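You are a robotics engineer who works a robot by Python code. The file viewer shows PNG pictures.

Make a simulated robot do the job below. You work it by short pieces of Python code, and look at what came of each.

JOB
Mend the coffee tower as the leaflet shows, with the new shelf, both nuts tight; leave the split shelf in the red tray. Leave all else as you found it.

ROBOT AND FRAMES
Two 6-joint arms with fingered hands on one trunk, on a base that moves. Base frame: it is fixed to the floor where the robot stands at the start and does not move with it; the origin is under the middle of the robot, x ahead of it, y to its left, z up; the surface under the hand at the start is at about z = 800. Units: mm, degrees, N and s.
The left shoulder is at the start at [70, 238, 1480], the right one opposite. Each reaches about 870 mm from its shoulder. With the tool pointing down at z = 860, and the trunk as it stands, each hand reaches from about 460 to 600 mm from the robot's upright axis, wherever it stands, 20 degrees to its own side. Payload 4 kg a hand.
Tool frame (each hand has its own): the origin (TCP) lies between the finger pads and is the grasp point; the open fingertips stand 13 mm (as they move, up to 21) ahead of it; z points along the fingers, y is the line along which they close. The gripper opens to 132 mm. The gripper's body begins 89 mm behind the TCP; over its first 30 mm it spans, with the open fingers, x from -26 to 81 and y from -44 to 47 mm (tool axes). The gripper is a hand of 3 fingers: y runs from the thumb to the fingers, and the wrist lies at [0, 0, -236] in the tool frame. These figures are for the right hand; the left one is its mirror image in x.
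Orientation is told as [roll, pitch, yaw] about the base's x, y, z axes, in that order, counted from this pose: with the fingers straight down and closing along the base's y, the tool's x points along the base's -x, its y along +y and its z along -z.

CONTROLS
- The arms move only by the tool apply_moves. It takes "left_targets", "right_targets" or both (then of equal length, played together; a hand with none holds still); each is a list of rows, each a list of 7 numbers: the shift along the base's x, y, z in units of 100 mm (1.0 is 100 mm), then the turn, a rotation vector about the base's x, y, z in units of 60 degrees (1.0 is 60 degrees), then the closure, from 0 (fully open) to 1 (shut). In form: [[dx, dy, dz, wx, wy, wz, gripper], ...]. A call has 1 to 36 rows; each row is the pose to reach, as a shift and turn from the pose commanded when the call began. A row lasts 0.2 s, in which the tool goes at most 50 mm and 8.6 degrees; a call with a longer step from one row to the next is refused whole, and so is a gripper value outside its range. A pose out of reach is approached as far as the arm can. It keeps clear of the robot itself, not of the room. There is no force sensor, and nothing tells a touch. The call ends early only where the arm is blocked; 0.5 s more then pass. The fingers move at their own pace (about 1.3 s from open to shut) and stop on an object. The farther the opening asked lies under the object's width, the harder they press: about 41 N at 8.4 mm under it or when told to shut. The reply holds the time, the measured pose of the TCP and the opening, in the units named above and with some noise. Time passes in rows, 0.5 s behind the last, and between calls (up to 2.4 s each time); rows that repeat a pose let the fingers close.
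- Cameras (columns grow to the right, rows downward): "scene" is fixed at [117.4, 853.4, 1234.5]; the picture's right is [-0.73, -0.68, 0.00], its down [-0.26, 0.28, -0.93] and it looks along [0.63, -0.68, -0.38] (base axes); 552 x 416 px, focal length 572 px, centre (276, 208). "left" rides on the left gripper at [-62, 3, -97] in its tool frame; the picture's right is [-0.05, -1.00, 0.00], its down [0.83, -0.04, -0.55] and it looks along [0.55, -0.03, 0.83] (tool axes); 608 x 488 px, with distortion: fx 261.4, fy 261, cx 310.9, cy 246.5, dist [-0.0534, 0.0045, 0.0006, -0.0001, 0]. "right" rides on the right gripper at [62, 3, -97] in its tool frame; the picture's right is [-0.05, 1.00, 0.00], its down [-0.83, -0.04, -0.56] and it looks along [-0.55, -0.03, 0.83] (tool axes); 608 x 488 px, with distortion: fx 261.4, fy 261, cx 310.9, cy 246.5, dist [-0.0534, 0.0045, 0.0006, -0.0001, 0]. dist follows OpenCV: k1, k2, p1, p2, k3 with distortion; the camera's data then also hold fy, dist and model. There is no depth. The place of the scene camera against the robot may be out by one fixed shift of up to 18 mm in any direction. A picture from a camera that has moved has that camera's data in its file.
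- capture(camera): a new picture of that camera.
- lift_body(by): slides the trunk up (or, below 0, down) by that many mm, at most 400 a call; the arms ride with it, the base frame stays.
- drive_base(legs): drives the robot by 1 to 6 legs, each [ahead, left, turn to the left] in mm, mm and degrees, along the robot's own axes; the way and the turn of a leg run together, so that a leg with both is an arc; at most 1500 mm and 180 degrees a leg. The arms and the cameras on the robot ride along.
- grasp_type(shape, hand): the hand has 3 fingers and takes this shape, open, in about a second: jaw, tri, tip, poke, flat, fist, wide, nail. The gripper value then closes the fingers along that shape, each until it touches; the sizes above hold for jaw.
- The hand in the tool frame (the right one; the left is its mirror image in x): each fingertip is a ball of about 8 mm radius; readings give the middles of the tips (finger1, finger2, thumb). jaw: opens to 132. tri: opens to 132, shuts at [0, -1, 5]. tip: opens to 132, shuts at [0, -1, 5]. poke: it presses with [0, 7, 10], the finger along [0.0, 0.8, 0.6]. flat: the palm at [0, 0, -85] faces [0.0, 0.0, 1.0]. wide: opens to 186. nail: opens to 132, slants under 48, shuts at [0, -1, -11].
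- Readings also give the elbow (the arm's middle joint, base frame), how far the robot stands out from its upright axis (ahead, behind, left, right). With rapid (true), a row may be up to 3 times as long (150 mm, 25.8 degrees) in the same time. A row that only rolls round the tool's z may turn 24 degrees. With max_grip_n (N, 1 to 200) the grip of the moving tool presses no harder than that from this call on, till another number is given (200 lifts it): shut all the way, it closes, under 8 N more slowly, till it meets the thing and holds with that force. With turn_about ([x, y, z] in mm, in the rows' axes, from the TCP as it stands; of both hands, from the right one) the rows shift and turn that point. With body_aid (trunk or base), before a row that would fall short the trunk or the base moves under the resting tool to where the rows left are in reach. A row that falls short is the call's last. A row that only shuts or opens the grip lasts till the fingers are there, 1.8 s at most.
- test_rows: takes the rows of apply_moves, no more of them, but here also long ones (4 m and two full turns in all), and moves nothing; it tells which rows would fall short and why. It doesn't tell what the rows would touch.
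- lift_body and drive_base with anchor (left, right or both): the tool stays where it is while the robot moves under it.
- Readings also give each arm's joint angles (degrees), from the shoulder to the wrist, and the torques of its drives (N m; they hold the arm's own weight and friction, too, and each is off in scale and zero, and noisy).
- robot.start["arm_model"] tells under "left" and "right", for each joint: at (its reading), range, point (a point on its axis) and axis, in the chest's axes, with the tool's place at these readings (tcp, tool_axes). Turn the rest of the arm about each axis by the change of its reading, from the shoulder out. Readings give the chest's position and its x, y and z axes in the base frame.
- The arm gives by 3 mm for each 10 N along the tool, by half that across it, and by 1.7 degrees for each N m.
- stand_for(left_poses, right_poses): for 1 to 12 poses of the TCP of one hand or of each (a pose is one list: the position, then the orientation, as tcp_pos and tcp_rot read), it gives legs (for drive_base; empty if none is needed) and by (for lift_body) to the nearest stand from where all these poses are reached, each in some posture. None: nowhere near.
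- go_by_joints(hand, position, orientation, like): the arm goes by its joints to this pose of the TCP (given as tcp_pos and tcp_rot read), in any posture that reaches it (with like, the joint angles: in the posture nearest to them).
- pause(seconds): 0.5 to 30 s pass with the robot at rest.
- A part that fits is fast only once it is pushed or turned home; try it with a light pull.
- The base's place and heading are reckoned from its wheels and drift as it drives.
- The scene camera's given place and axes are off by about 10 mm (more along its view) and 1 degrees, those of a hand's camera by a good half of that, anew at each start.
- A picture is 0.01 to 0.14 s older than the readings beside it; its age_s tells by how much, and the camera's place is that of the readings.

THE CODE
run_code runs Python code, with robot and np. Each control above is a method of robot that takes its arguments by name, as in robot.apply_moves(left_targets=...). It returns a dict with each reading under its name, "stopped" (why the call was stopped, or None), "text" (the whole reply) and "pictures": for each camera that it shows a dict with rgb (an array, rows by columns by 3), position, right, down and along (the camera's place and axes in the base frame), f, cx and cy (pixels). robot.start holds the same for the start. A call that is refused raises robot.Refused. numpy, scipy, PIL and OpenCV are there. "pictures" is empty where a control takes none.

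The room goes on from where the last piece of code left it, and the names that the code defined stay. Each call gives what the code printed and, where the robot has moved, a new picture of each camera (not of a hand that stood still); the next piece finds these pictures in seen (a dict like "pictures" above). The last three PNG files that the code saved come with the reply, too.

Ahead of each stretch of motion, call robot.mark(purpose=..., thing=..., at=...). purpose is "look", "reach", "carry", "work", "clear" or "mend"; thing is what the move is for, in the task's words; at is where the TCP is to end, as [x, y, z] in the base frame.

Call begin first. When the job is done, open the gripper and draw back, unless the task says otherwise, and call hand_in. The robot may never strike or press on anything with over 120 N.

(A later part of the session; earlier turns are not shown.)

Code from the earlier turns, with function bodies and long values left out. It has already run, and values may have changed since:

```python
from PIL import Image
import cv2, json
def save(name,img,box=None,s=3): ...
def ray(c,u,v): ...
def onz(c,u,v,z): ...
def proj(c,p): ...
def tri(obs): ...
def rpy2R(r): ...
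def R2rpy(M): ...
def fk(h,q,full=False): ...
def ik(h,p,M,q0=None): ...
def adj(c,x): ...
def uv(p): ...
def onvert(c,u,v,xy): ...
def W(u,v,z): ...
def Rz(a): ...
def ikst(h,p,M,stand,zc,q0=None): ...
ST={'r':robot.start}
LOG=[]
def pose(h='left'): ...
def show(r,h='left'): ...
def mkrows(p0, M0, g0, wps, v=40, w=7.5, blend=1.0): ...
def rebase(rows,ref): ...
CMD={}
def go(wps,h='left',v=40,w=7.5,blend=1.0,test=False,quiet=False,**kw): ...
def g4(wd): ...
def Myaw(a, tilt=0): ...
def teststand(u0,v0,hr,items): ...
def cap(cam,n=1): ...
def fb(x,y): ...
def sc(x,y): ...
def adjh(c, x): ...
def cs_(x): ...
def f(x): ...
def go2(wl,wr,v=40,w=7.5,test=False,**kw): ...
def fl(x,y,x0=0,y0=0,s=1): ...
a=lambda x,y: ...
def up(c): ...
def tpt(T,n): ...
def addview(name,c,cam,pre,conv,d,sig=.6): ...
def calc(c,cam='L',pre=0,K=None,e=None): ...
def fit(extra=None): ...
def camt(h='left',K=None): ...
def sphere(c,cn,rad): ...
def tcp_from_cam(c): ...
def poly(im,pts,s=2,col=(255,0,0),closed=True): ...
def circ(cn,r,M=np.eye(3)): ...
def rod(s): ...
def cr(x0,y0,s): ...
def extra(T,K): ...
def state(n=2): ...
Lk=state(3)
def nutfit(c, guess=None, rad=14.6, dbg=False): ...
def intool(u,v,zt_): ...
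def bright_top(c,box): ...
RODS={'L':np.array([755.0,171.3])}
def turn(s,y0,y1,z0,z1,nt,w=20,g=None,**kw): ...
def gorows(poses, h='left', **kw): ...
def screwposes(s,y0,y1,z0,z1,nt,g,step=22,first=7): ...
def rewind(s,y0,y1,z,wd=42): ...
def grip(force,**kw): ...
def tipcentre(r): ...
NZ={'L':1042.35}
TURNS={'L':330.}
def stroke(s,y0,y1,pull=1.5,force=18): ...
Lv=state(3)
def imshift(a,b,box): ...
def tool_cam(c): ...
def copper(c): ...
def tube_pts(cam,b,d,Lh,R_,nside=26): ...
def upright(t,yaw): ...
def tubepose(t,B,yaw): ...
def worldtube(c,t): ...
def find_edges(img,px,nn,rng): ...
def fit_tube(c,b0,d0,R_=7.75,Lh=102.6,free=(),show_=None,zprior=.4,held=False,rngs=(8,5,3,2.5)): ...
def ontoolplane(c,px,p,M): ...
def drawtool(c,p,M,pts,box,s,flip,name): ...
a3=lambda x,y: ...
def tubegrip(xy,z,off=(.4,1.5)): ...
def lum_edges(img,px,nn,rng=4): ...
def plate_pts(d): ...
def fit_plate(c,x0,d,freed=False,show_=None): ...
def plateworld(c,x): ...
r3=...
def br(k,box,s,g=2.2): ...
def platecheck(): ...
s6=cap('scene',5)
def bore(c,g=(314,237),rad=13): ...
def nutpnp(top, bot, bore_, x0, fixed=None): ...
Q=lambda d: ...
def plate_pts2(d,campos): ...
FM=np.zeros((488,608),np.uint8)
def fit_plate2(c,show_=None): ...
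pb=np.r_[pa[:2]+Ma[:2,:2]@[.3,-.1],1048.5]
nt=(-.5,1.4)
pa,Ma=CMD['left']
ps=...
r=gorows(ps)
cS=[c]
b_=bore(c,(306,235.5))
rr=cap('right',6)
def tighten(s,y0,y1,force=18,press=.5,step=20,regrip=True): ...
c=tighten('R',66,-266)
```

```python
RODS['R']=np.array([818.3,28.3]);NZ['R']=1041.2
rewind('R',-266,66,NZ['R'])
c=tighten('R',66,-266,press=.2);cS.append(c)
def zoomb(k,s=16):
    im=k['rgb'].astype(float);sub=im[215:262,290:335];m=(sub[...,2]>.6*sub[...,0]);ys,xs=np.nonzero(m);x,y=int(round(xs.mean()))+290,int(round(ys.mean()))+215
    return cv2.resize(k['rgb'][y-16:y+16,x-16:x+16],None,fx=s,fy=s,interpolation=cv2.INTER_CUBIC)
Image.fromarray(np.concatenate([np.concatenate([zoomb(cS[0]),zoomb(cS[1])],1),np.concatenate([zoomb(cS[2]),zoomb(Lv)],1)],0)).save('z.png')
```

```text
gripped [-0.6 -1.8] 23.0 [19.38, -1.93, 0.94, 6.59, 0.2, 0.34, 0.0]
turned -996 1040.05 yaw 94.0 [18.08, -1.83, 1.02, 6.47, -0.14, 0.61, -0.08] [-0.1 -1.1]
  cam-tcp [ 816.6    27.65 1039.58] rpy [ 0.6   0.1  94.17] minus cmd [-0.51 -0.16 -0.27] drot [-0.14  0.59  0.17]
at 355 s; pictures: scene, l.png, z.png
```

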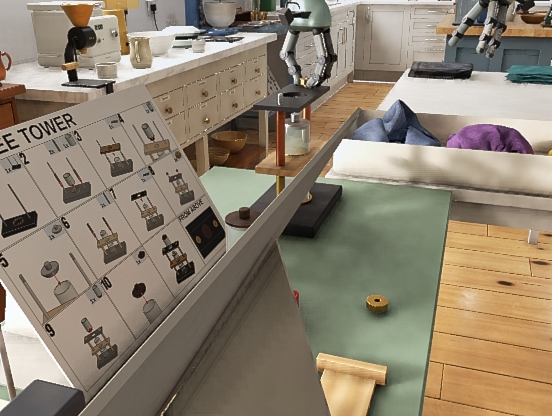

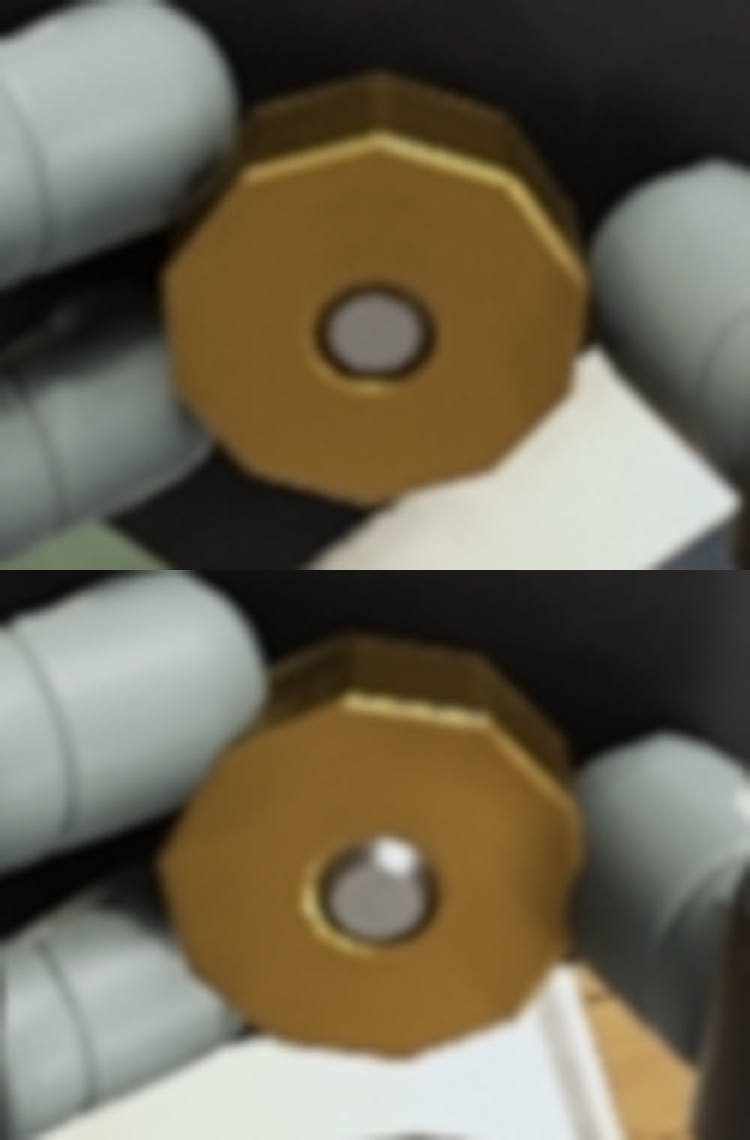

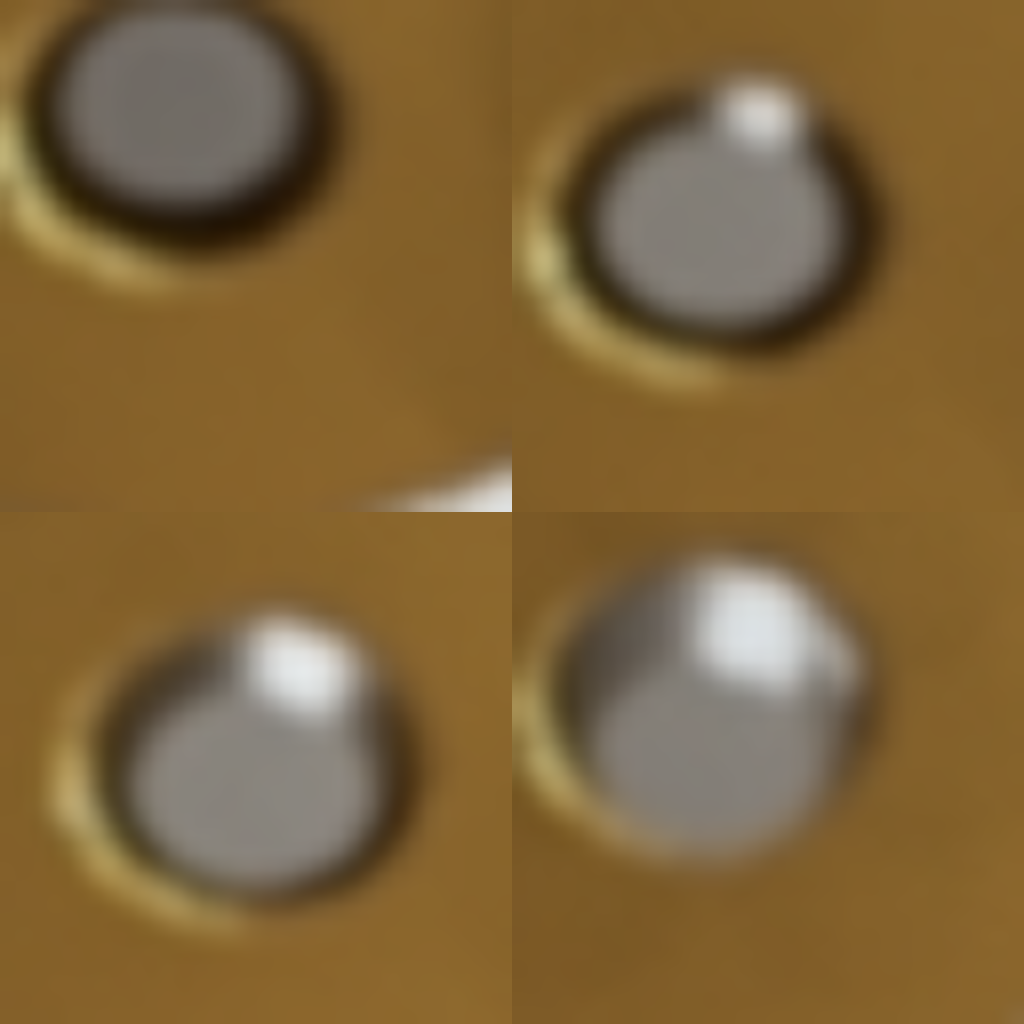

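```python
RODS['R']=np.array([818.3,28.2]);NZ['R']=1040.2
rewind('R',-266,66,NZ['R'])
c=tighten('R',66,-166,press=.2,force=20)
y=-166
while y>-266 and ST['r']['left_joint torques'][6]>-.22:
    c=tighten('R',y,y-50,press=.2,regrip=False,step=15);y-=50
cS.append(c);print(y)
Image.fromarray(np.concatenate([np.concatenate([zoomb(cS[1]),zoomb(cS[2])],1),np.concatenate([zoomb(cS[3]),zoomb(Lv)],1)],0)).save('z.png')
```

```text
gripped [-0.8 16.9] 18.0 [19.79, 0.4, 0.77, 7.26, -0.71, 1.16, -0.07]
turned -1228 1039.39 yaw -165.5 [18.57, 0.56, 0.9, 7.06, -1.01, 0.34, -0.01] [-0.3 33.3]
  cam-tcp [ 817.52   26.64 1038.81] rpy [   0.07    0.02 -165.48] minus cmd [-0.83 -3.64 -0.38] drot [-0.07 -0.03  0.52]
turned -1278 1039.22 yaw 144.5 [18.88, 0.84, 0.96, 7.0, -0.74, 1.19, -0.09] [   3.8 -291.8]
  cam-tcp [ 817.86   26.59 1040.58] rpy [  0.42   0.   144.42] minus cmd [-2.06 -2.9   1.56] drot [-0.34  0.24  0.42]
turned -1328 1039.05 yaw 94.5 [18.86, -0.56, 0.78, 6.79, -0.15, 0.75, -0.08] [  -2.1 -105.5]
  cam-tcp [ 817.61   28.54 1038.9 ] rpy [ 0.58  0.3  94.5 ] minus cmd [-2.72  0.76  0.05] drot [-0.34  0.55  0.49]
-266
at 371 s; pictures: scene, left, l.png, z.png
```

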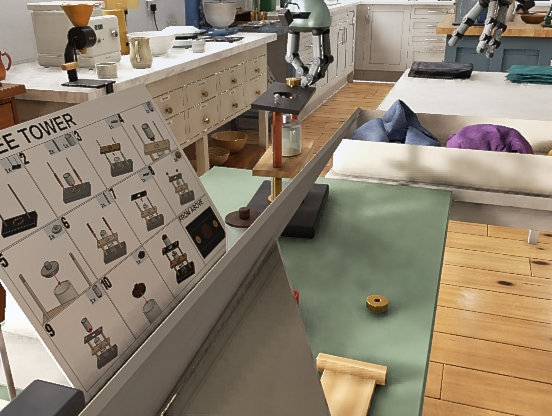

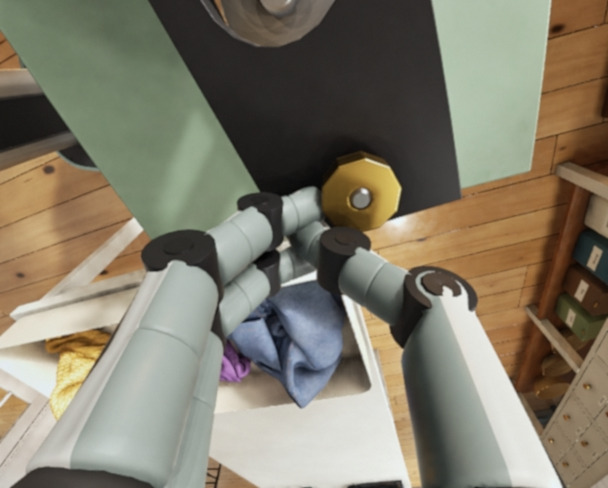

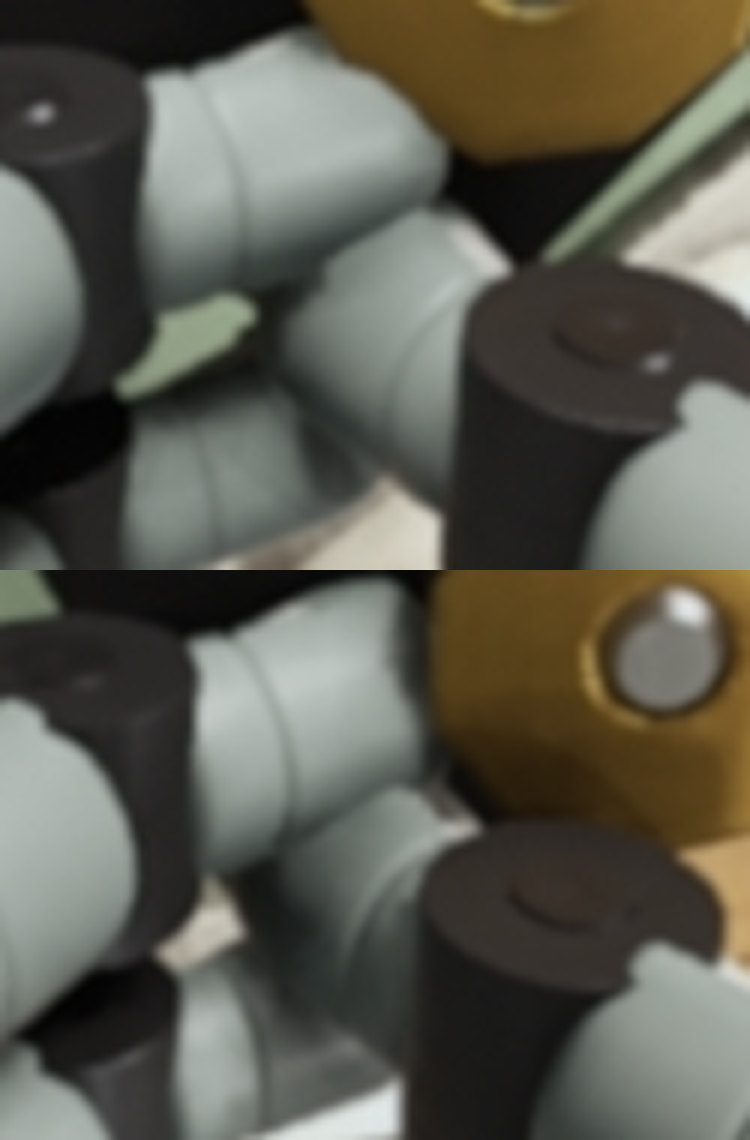

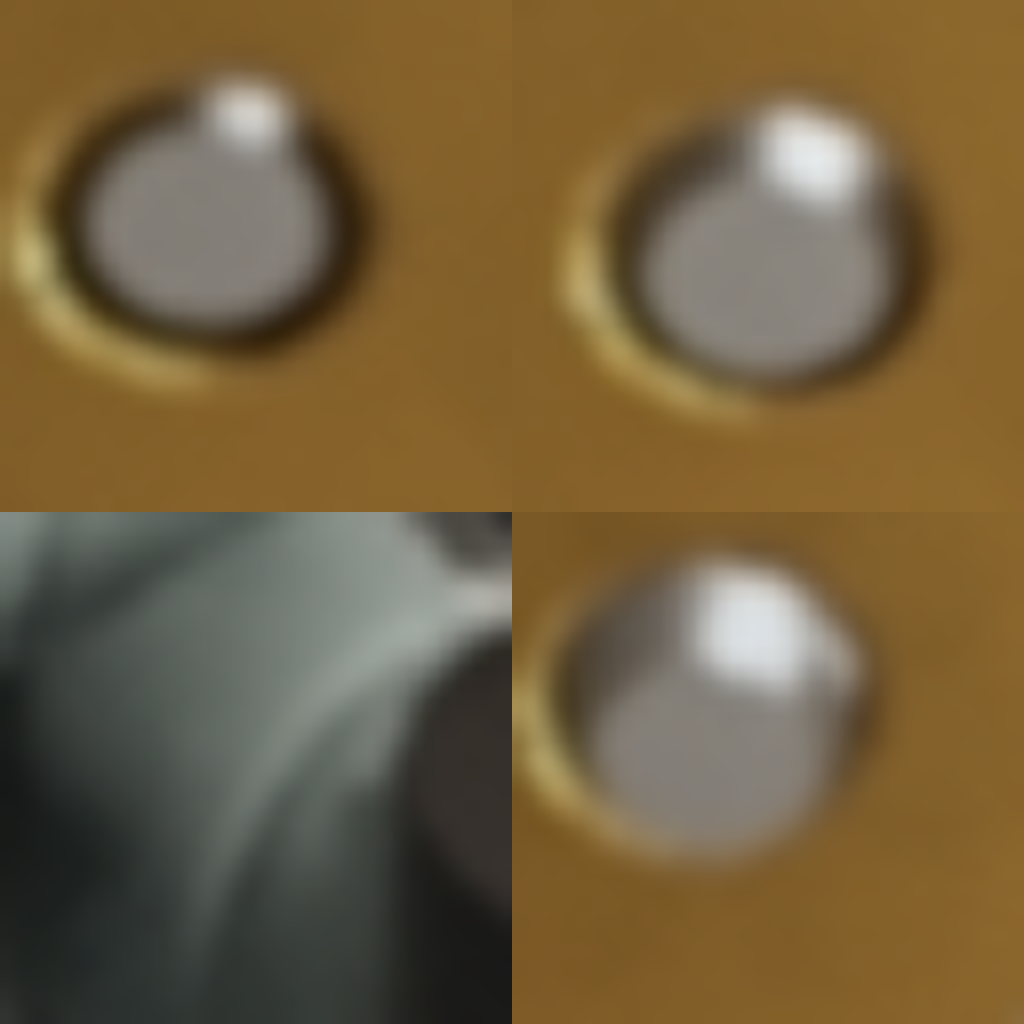

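```python
c=state(6);cM=c;show(ST['r'])
s=cap('scene',6);rr=cap('right',6);sM=s;rM=rr
Image.fromarray(np.concatenate([cv2.resize(k['rgb'][60:250,225:360],None,fx=5,fy=5,interpolation=cv2.INTER_CUBIC) for k in (s6,s)],1)).save('s.png')
Image.fromarray(np.concatenate([cv2.resize(up(k)[120:310,150:310],None,fx=4,fy=4,interpolation=cv2.INTER_CUBIC) for k in (r3,rr)],1)).save('r.png')
Image.fromarray(np.concatenate([ST['c0']['rgb'],c['rgb']],1)).save('l.png')
cc=calc(c);print(onz(cc,361,197,1040))
cc0=calc(ST['c0']);print(tcp_from_cam(ST['c0'])[0])
for r_ in LOG[-8:]: print(r_['clock'],r_['left_tcp_pos'],r_['left_tcp_rot'],r_['left_grip_width'],r_['left_fingertips'],r_['left_joint torques'])
```

```text
cam-tcp [ 817.73   28.54 1038.9 ] rpy [ 0.57  0.3  94.5 ] minus cmd [-2.61  0.76  0.06] drot [-0.34  0.55  0.5 ]
t 368.8 left pos [ 818.3   27.8 1038.1] uv [ 761.5 -300.8 1038.1] rot [0.5, 0.1, 94.5] w 0.0 stopped None
  q [52.2, -11.7, 0.0, 36.3, -6.8, -89.4, -165.8] tq [18.86, -0.56, 0.78, 6.79, -0.15, 0.75, -0.08] tips [[-11.8, 1.1, 4.2], [12.0, 0.6, 1.5], [0.7, 1.5, 1.4]] chest [174.1, -86.8, 1478.9]
[ 834.4   49.3 1040. ]
[ 814.9   27.3 1039.9]
349.8 [819.3, 28.2, 1041.2] [0.4, 0.1, 66.0] 41.6 [[-12.1, 28.3, 4.9], [12.2, 28.1, 5.3], [-0.2, -31.3, 4.6]] [18.96, -1.77, 1.02, 6.3, 0.18, 0.04, -0.06]
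351.1 [818.8, 28.8, 1040.9] [0.3, 0.2, 65.8] 25.6 [[-12.3, 18.0, 5.9], [11.3, 17.9, 4.8], [0.3, -24.7, 4.9]] [19.38, -1.93, 0.94, 6.59, 0.2, 0.34, 0.0]
355.5 [818.4, 26.3, 1038.9] [0.6, -0.1, 94.0] 23.1 [[-11.9, 14.9, 5.4], [12.0, 14.7, 4.7], [0.3, -21.0, 2.7]] [18.08, -1.83, 1.02, 6.47, -0.14, 0.61, -0.08]
360.2 [826.3, 16.1, 1048.0] [-0.8, 0.3, 66.1] 37.9 [[-11.7, 13.7, -0.3], [12.1, 29.4, 5.1], [-0.2, -29.8, 4.9]] [7.09, 10.63, 0.86, -0.12, -3.98, -3.63, -0.06]
363.1 [816.7, 26.0, 1041.3] [0.4, 0.3, 66.6] 1.6 [[-11.8, 2.6, 2.7], [12.4, 4.6, 2.6], [0.5, -1.1, -0.2]] [19.79, 0.4, 0.77, 7.26, -0.71, 1.16, -0.07]
366.2 [817.8, 27.1, 1038.1] [0.1, 0.0, -165.5] 0.0 [[-11.8, 1.1, 4.2], [12.1, 1.4, 2.0], [-1.1, -0.9, 0.8]] [18.57, 0.56, 0.9, 7.06, -1.01, 0.34, -0.01]
367.5 [818.2, 26.7, 1039.4] [0.3, -0.3, 144.5] 0.0 [[-11.8, 1.1, 4.2], [12.1, 1.4, 2.0], [0.7, 1.5, 1.4]] [18.88, 0.84, 0.96, 7.0, -0.74, 1.19, -0.09]
368.8 [818.3, 27.8, 1038.1] [0.5, 0.1, 94.5] 0.0 [[-11.8, 1.1, 4.2], [12.0, 0.6, 1.5], [0.7, 1.5, 1.4]] [18.86, -0.56, 0.78, 6.79, -0.15, 0.75, -0.08]
at 383 s; pictures: s.png, r.png, l.png
```

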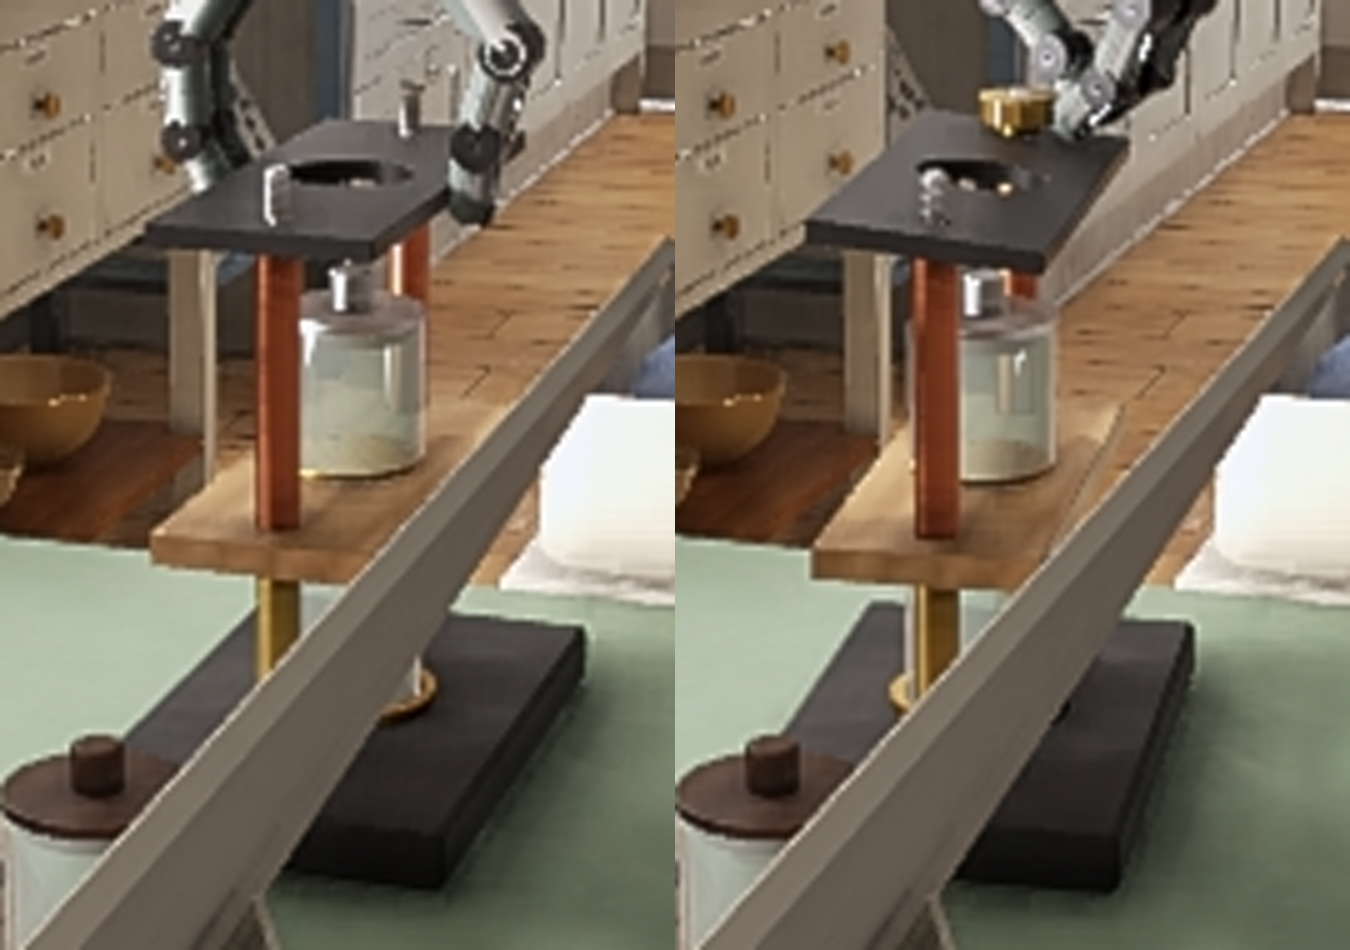

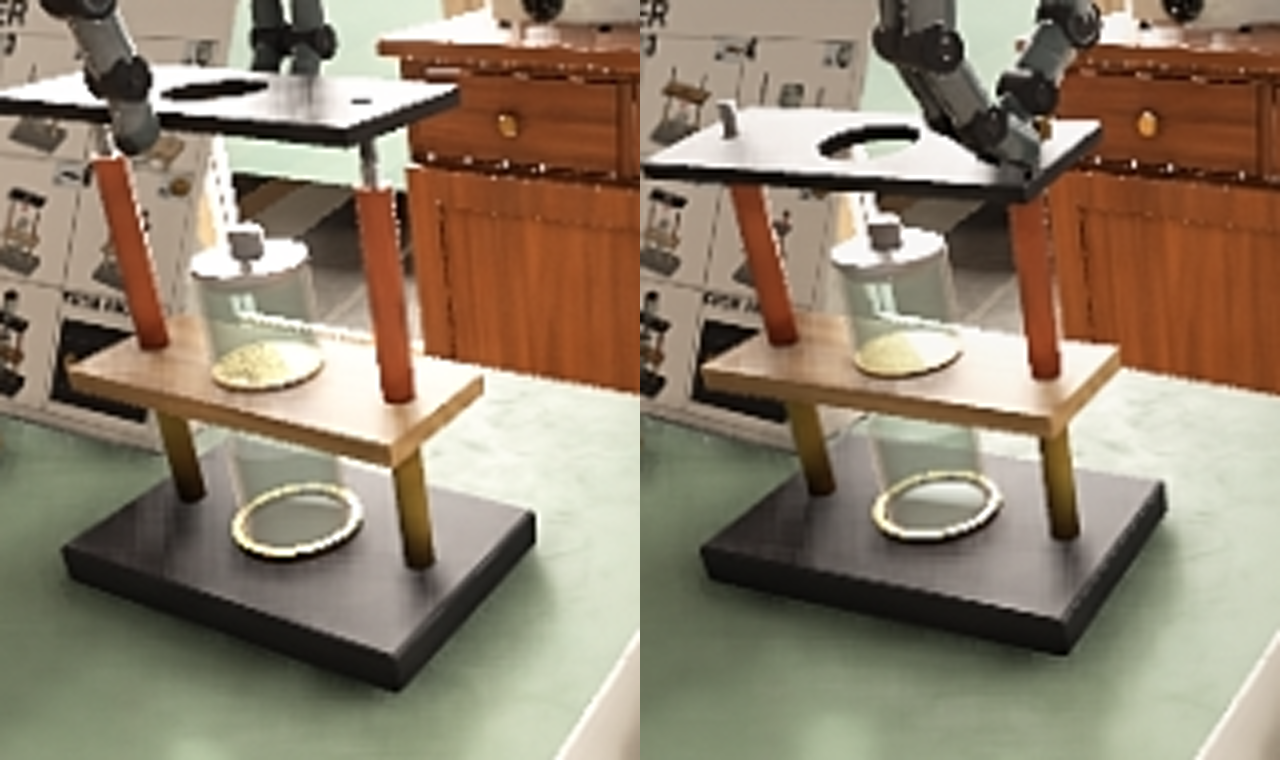

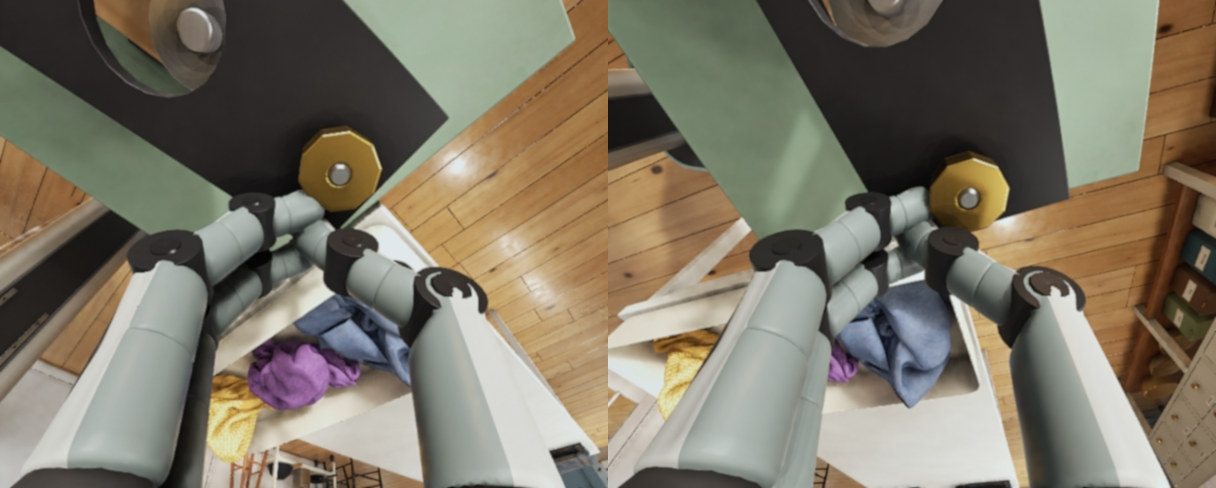

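```python
a1_,a2_=onz(cc,433,0,1024),onz(cc,461,199,1024);b1_,b2_=onz(cc,150,0,1024),onz(cc,255,190,1024)
for p_,q_ in((a1_,a2_),(b1_,b2_)): d_=q_-p_;print(np.degrees(np.arctan2(d_[1],d_[0])))
yw=np.mean([np.degrees(np.arctan2(*(q_-p_)[1::-1])) for p_,q_ in((a1_,a2_),(b1_,b2_))])
MW0=rpy2R([0.3,-0.3,yw]);PW0=np.r_[834.4,49.3,1024.1]+MW0@[78.2,0,0];PW0[2]=1024.1
FM0=FM.copy();cv2.circle(FM,(361,193),48,1,-1)
t_,R_=fit_plate2(cM,'f.png');p,M=tcp_from_cam(cM);print(p+M@t_,R2rpy(M@R_),p+M@(t_+R_@[78.2,0,0]),p+M@(t_+R_@[-78.2,0,0]))
FM=FM0
print(robot.test_rows(left_targets=[[.15,.21,.3,0,0,0,1],[.15,.21,.03,0,0,0,1]])['text'])
```

```text
-59.18650777569341
-60.19479943171149
plate d [ 0.4   0.76 -1.14  0.09 -0.14 -1.29] inl 31 / 37 holes(tool) L [-159.07   52.04   13.61] R [-19.84 -19.21  13.09]
[ 794.2  116.4 1025.2] [  0.4  -0.2 -58.4] [ 753.2  183.  1025. ] [ 835.2   49.8 1025.5]
every row is in reach
left fingertips at the last pose, as now bent (base frame): [[834.0, 61.0, 1038.0], [836.0, 37.0, 1040.0], [835.0, 49.0, 1041.0]]
at 385 s; pictures: scene, f.png
```

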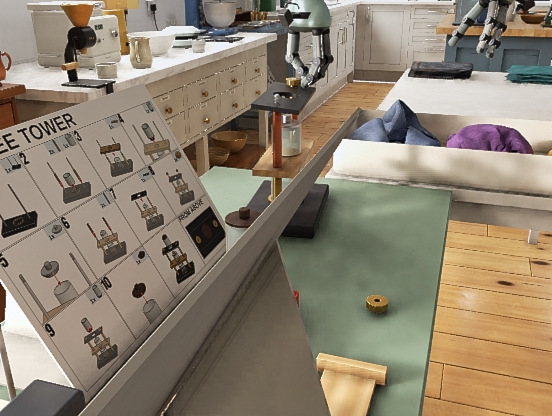

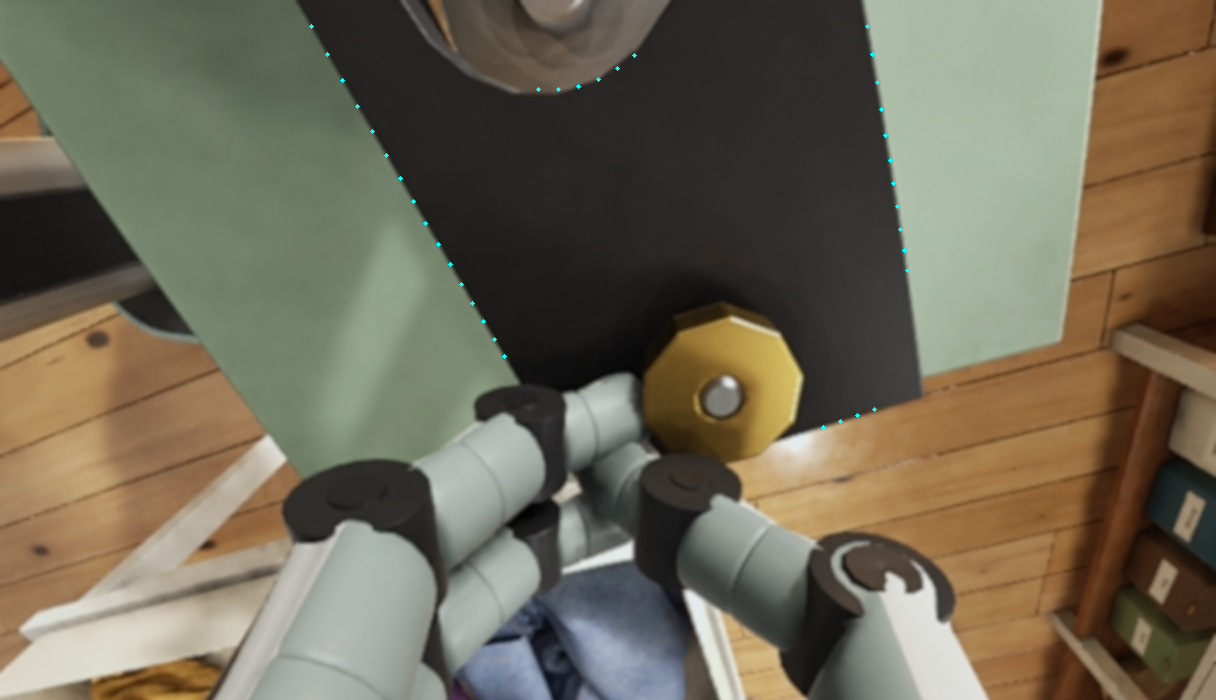

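```python
RODS['R']=np.array([834.8,49.0]);RODS['L']=np.array([753.2,183.0])
PW0=np.array([794.2,116.4,1024.3]);MW0=rpy2R([0.3,-0.3,-58.4])
robot.mark(purpose="mend",thing="brass nut on the right rod",at=[835,49,1066])
pa,Ma=CMD['left']
wp=[(pa+[-3.5,-3,4],None,None,4),(pa+[-3.5,-3,26],None,None,12),(np.r_[RODS['R'],1068],None,g4(44),12)]
if go(wp,test=True):
    go(wp,blend=.6)
    r=gorows(screwposes('R',-266,66,1068,1068,(0,0),g4(44),23));show(r)
    c=state(6);cM2=c;t_,R_=fit_plate2(c,'f.png');p,M=tcp_from_cam(c);print(p+M@t_,R2rpy(M@R_),p+M@(t_+R_@[78.2,0,0]),p+M@(t_+R_@[-78.2,0,0]))
    save('l.png',c['rgb'],(260,150,370,260),8)
    s=cap('scene',6);save('s.png',s['rgb'],(225,50,360,250),5)
```

```text
8 every row is in reach
left fingertips at the last pose, as now bent (base frame): [[834.0, 61.0, 1064.0], [836.0, 37.0, 1066.0], [835.0, 49.0, 1067.0]]
t 388.3 left pos [ 835.3   49.1 1066.1] uv [ 785.6 -288.  1066.1] rot [0.4, 0.4, 94.1] w 42.2 stopped None
  q [55.8, -9.5, 0.0, 35.3, -4.9, -91.6, -167.9] tq [19.01, -1.94, 0.8, 6.81, 0.02, -0.1, -0.02] tips [[-12.0, 28.7, 5.0], [12.3, 29.3, 4.8], [-0.2, -30.5, 3.6]] chest [176.0, -86.4, 1478.7]
t 391.9 left pos [ 834.8   48.8 1066.3] uv [ 785.  -288.1 1066.3] rot [0.3, 0.3, 66.4] w 43.7 stopped None
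  q [55.7, -9.5, 0.0, 35.5, -5.1, -91.8, 164.4] tq [19.35, -1.64, 0.94, 6.86, 0.01, -0.08, -0.02] tips [[-11.6, 30.0, 4.9], [11.7, 30.8, 5.0], [-0.2, -30.5, 3.6]] chest [176.1, -86.4, 1478.7]
  cam-tcp [ 834.92   51.73 1066.8 ] rpy [ 0.36  0.38 66.41] minus cmd [ 0.12  2.73 -1.2 ] drot [-0.21  0.49  0.41]
plate d [ 0.94  1.64  2.01 -0.64  0.25 -0.71] inl 92 / 101 holes(tool) L [-86.16 129.32  44.61] R [ 1.53 -0.19 44.63]
[ 792.3  116.2 1022.3] [ -0.3   0.1 -57.7] [ 750.5  182.3 1022.4] [ 834.1   50.1 1022.2]
at 392 s; pictures: scene, left, f.png, l.png, s.png
```

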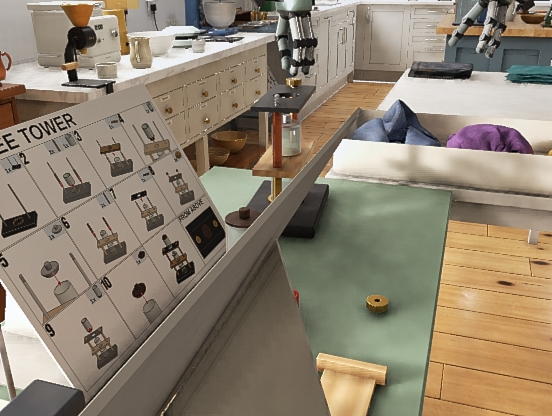

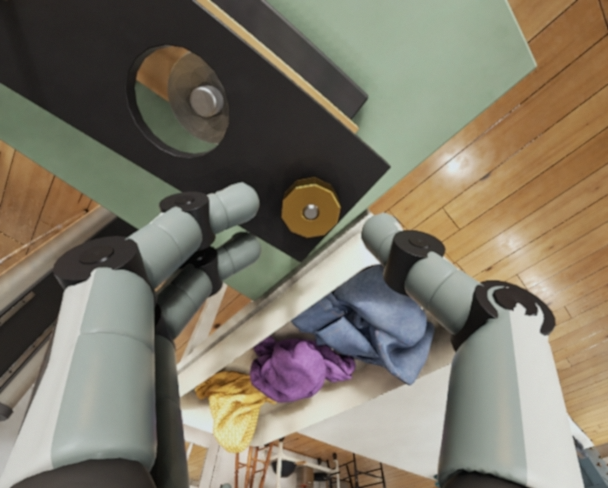

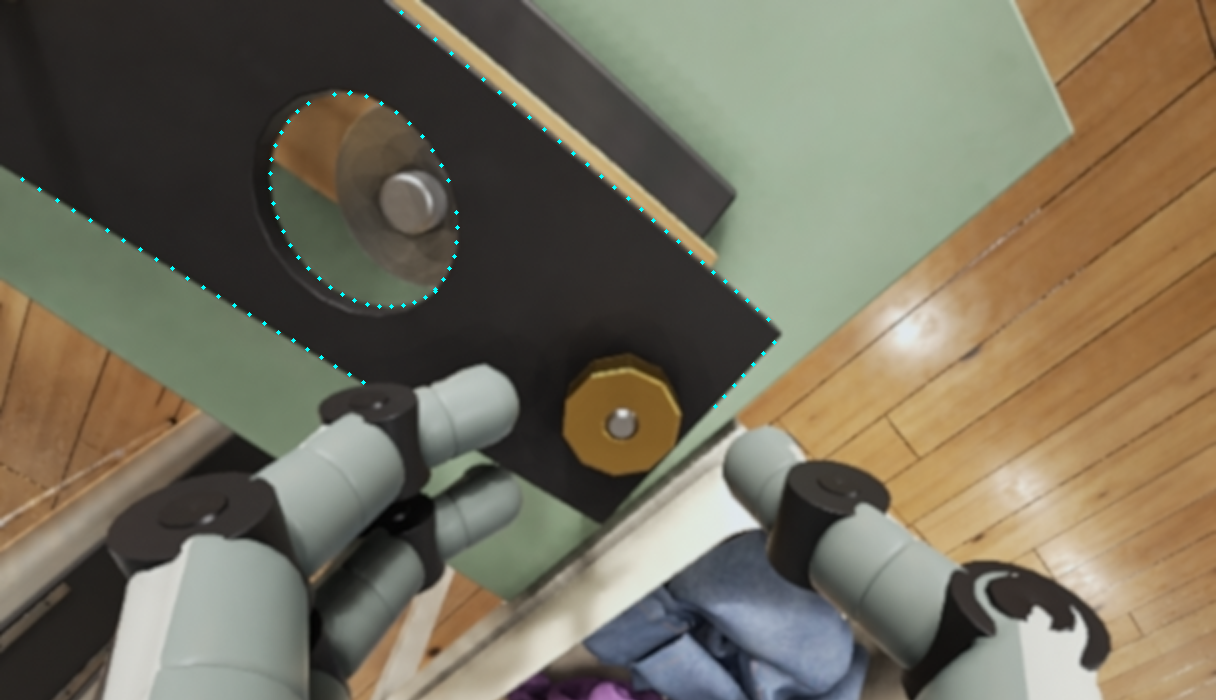

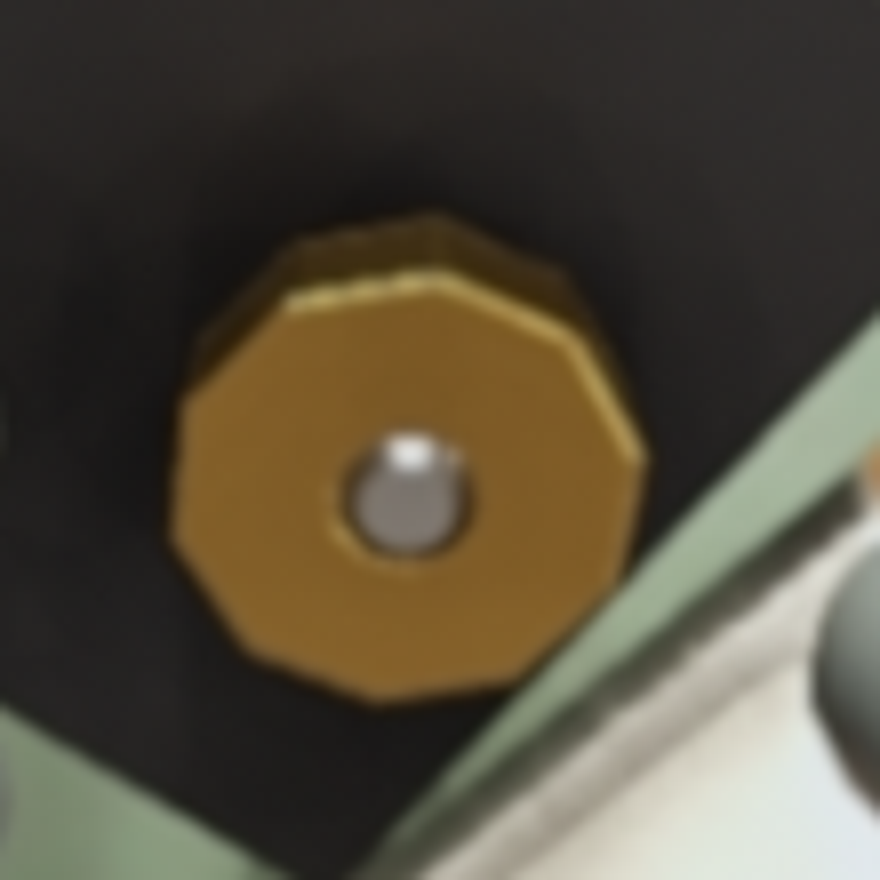

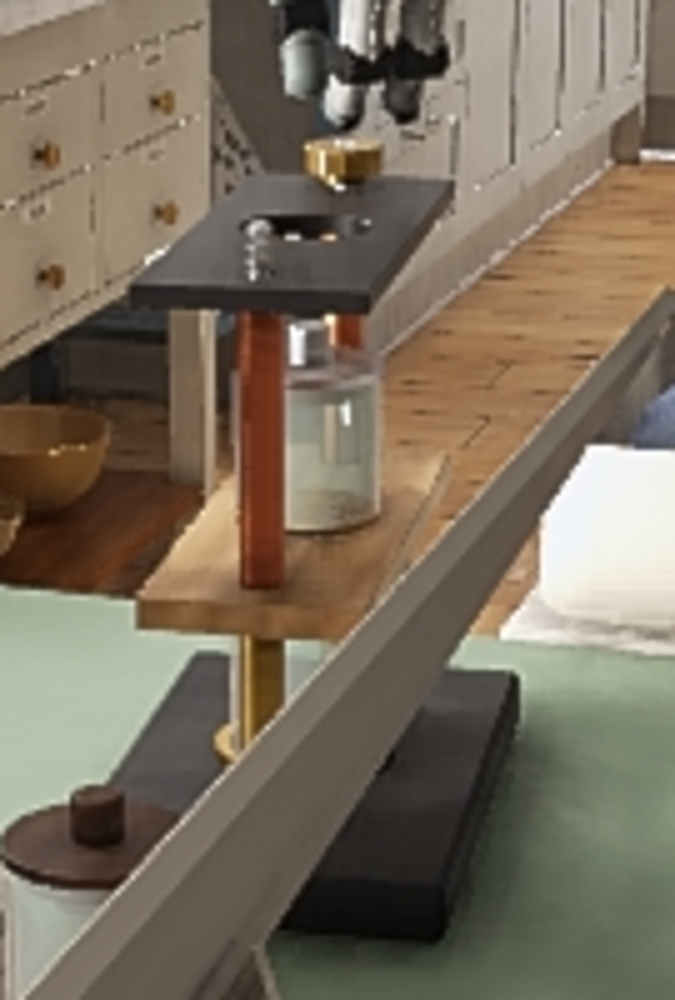

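```python
print(intool(310.6,211.2,27.6))
RODS['R']=np.array([834.2,48.3]);PW0=np.array([793.0,116.0,1024.1]);MW0=rpy2R([0.1,-0.1,-58.0])
robot.mark(purpose="reach",thing="brass nut on the right rod",at=[834,48,1042])
go([(np.r_[RODS['R'],1042.2],Myaw(62),g4(42),9)],blend=.6)
c=state(6);t_,R_=fit_plate2(c)
save('l.png',c['rgb'],(240,170,380,290),7)
```

```text
[ 1.9 -0.6 27.6]
t 394.0 left pos [ 835.3   49.4 1040.9] uv [ 785.7 -287.8 1040.9] rot [0.2, 0.0, 61.9] w 41.9 stopped None
  q [56.8, -9.4, 0.0, 28.8, -5.2, -86.2, 160.5] tq [19.51, -1.94, 0.84, 6.51, 0.02, -0.03, -0.02] tips [[-12.1, 29.7, 5.7], [12.7, 28.2, 5.3], [-0.3, -30.3, 4.0]] chest [176.1, -86.3, 1478.7]
  cam-tcp [ 834.06   49.46 1041.18] rpy [ 0.37  0.19 62.01] minus cmd [-0.14  1.16 -1.02] drot [0.01 0.41 0.01]
plate d [ 1.42 -0.42  0.93 -0.32  0.16  0.12] inl 73 / 88 holes(tool) L [-77.4  134.57  18.5 ] R [ 1.13 -0.68 18.13]
at 394 s; pictures: scene, left, l.png
```

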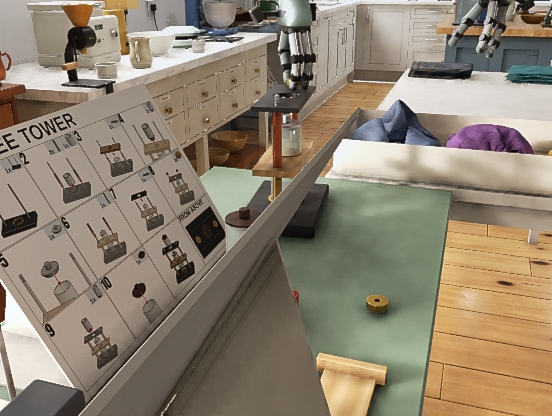

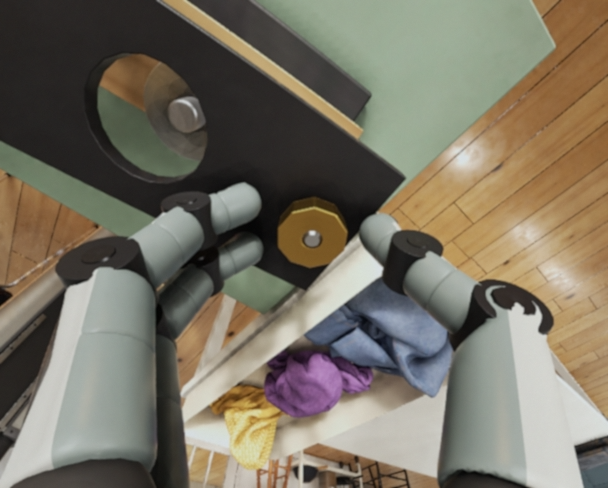

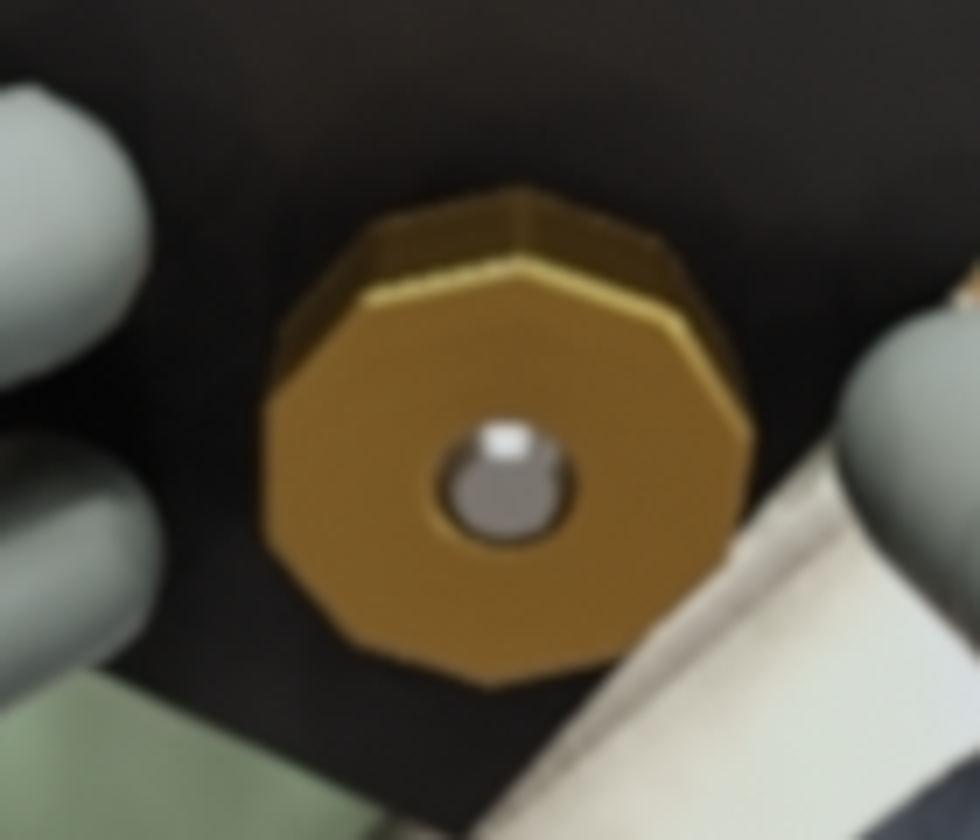

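```python
RODS['R']=np.array([833.8,47.6]);NZ['R']=1042.0;TURNS['R']=-996
def nutgrip(s,y0,force=20):
    z=NZ[s]
    r=gorows([(np.r_[RODS[s],z],Myaw(y0),g4(34)),(np.r_[RODS[s],z],Myaw(y0),1.0)],max_grip_n=force)
    c,R_=tipcentre(r);print('gripped',c,round(R_,1),r['left_grip_width'],r['left_joint torques']);ST['nt']=np.clip(c*.7,-2,2)
    ST['c0']=cap('left',3)
    assert np.linalg.norm(c)<4 and 18<r['left_grip_width']<29,'bad grip'
def nutturn(s,y0,y1,press=0,step=20):
    z=NZ[s];dz=1.25*(y1-y0)/360
    r=gorows(screwposes(s,y0,y1,z,z+dz-press,ST['nt'],1.0,step=step));NZ[s]+=dz;TURNS[s]+=y1-y0
    print('turned',TURNS[s],round(NZ[s],2),'yaw',r['left_tcp_rot'][2],'z',r['left_tcp_pos'][2],r['left_joint torques'],tipcentre(r)[0],r['left_grip_width']);c=cap('left',3)
    Image.fromarray(np.concatenate([cv2.resize(k['rgb'][185:280,250:375],None,fx=6,fy=6,interpolation=cv2.INTER_CUBIC) for k in (ST['c0'],c)],0)).save('l.png')
    assert np.linalg.norm(tipcentre(r)[0])<4.5 and 18<r['left_grip_width']<29,'grip lost'
    return c
def nutrewind(s,y0,y1,zr=1045.5):
    p0,M0=CMD['left']
    r=gorows([(p0,M0,g4(31)),(np.r_[RODS[s],max(zr,NZ[s])],M0,g4(43))])
    tp=np.array(r['left_fingertips']);print('open',tp.tolist(),r['left_joint torques'])
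    assert (np.abs(tp[:,1])>26).all() and r['left_joint torques'][3]>5.6,'finger caught'
    ps=screwposes(s,y0,y1,max(zr,NZ[s]),max(zr,NZ[s]),(0,0),g4(43),23)
    r=gorows(ps+[(np.r_[RODS[s],NZ[s]],Myaw(y1),g4(43))])
    tp=np.array(r['left_fingertips']);print('back',r['left_tcp_pos'],tp.tolist(),r['left_joint torques'])
    assert (np.abs(tp[:,1])>26).all() and r['left_joint torques'][3]>5.6,'finger caught'
robot.mark(purpose="work",thing="brass nut on the right rod",at=[834,48,1041])
nutgrip('R',62)
c=nutturn('R',62,-168);y=-168
while y>-266 and ST['r']['left_joint torques'][6]>-.2:
    c=nutturn('R',y,y-49,step=15);y-=49
print(y);cS[3]=c
def zoomb(k,s=16,ctr=None):
    im=k['rgb'].astype(float);sub=im[224:252,296:326];m=(sub[...,2]>.6*sub[...,0]);ys,xs=np.nonzero(m);x,y=int(round(xs.mean()))+296,int(round(ys.mean()))+224
    return cv2.resize(k['rgb'][y-16:y+16,x-16:x+16],None,fx=s,fy=s,interpolation=cv2.INTER_CUBIC)
Image.fromarray(np.concatenate([np.concatenate([zoomb(cS[1]),zoomb(cS[2])],1),np.concatenate([zoomb(cS[3]),zoomb(Lv)],1)],0)).save('z.png')
```

```text
gripped [-2.9 -1.3] 24.2 28.5 [19.86, -0.89, 0.85, 6.44, 0.14, 0.22, -0.04]
turned -1226 1041.2 yaw -167.9 z 1040.7 [19.87, -0.14, 0.72, 5.85, -0.28, -0.56, -0.04] [-0.8 -1.1] 23.0
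turned -1275 1041.03 yaw 143.0 z 1040.3 [20.11, 0.51, 0.95, 6.58, -0.42, -0.09, 0.02] [-1.4 -0.5] 22.7
turned -1324 1040.86 yaw 94.2 z 1040.4 [19.75, -1.63, 1.08, 6.81, -0.08, -0.01, 0.01] [-1.7 -1.5] 23.3
-266
at 401 s; pictures: scene, left, l.png, z.png
```

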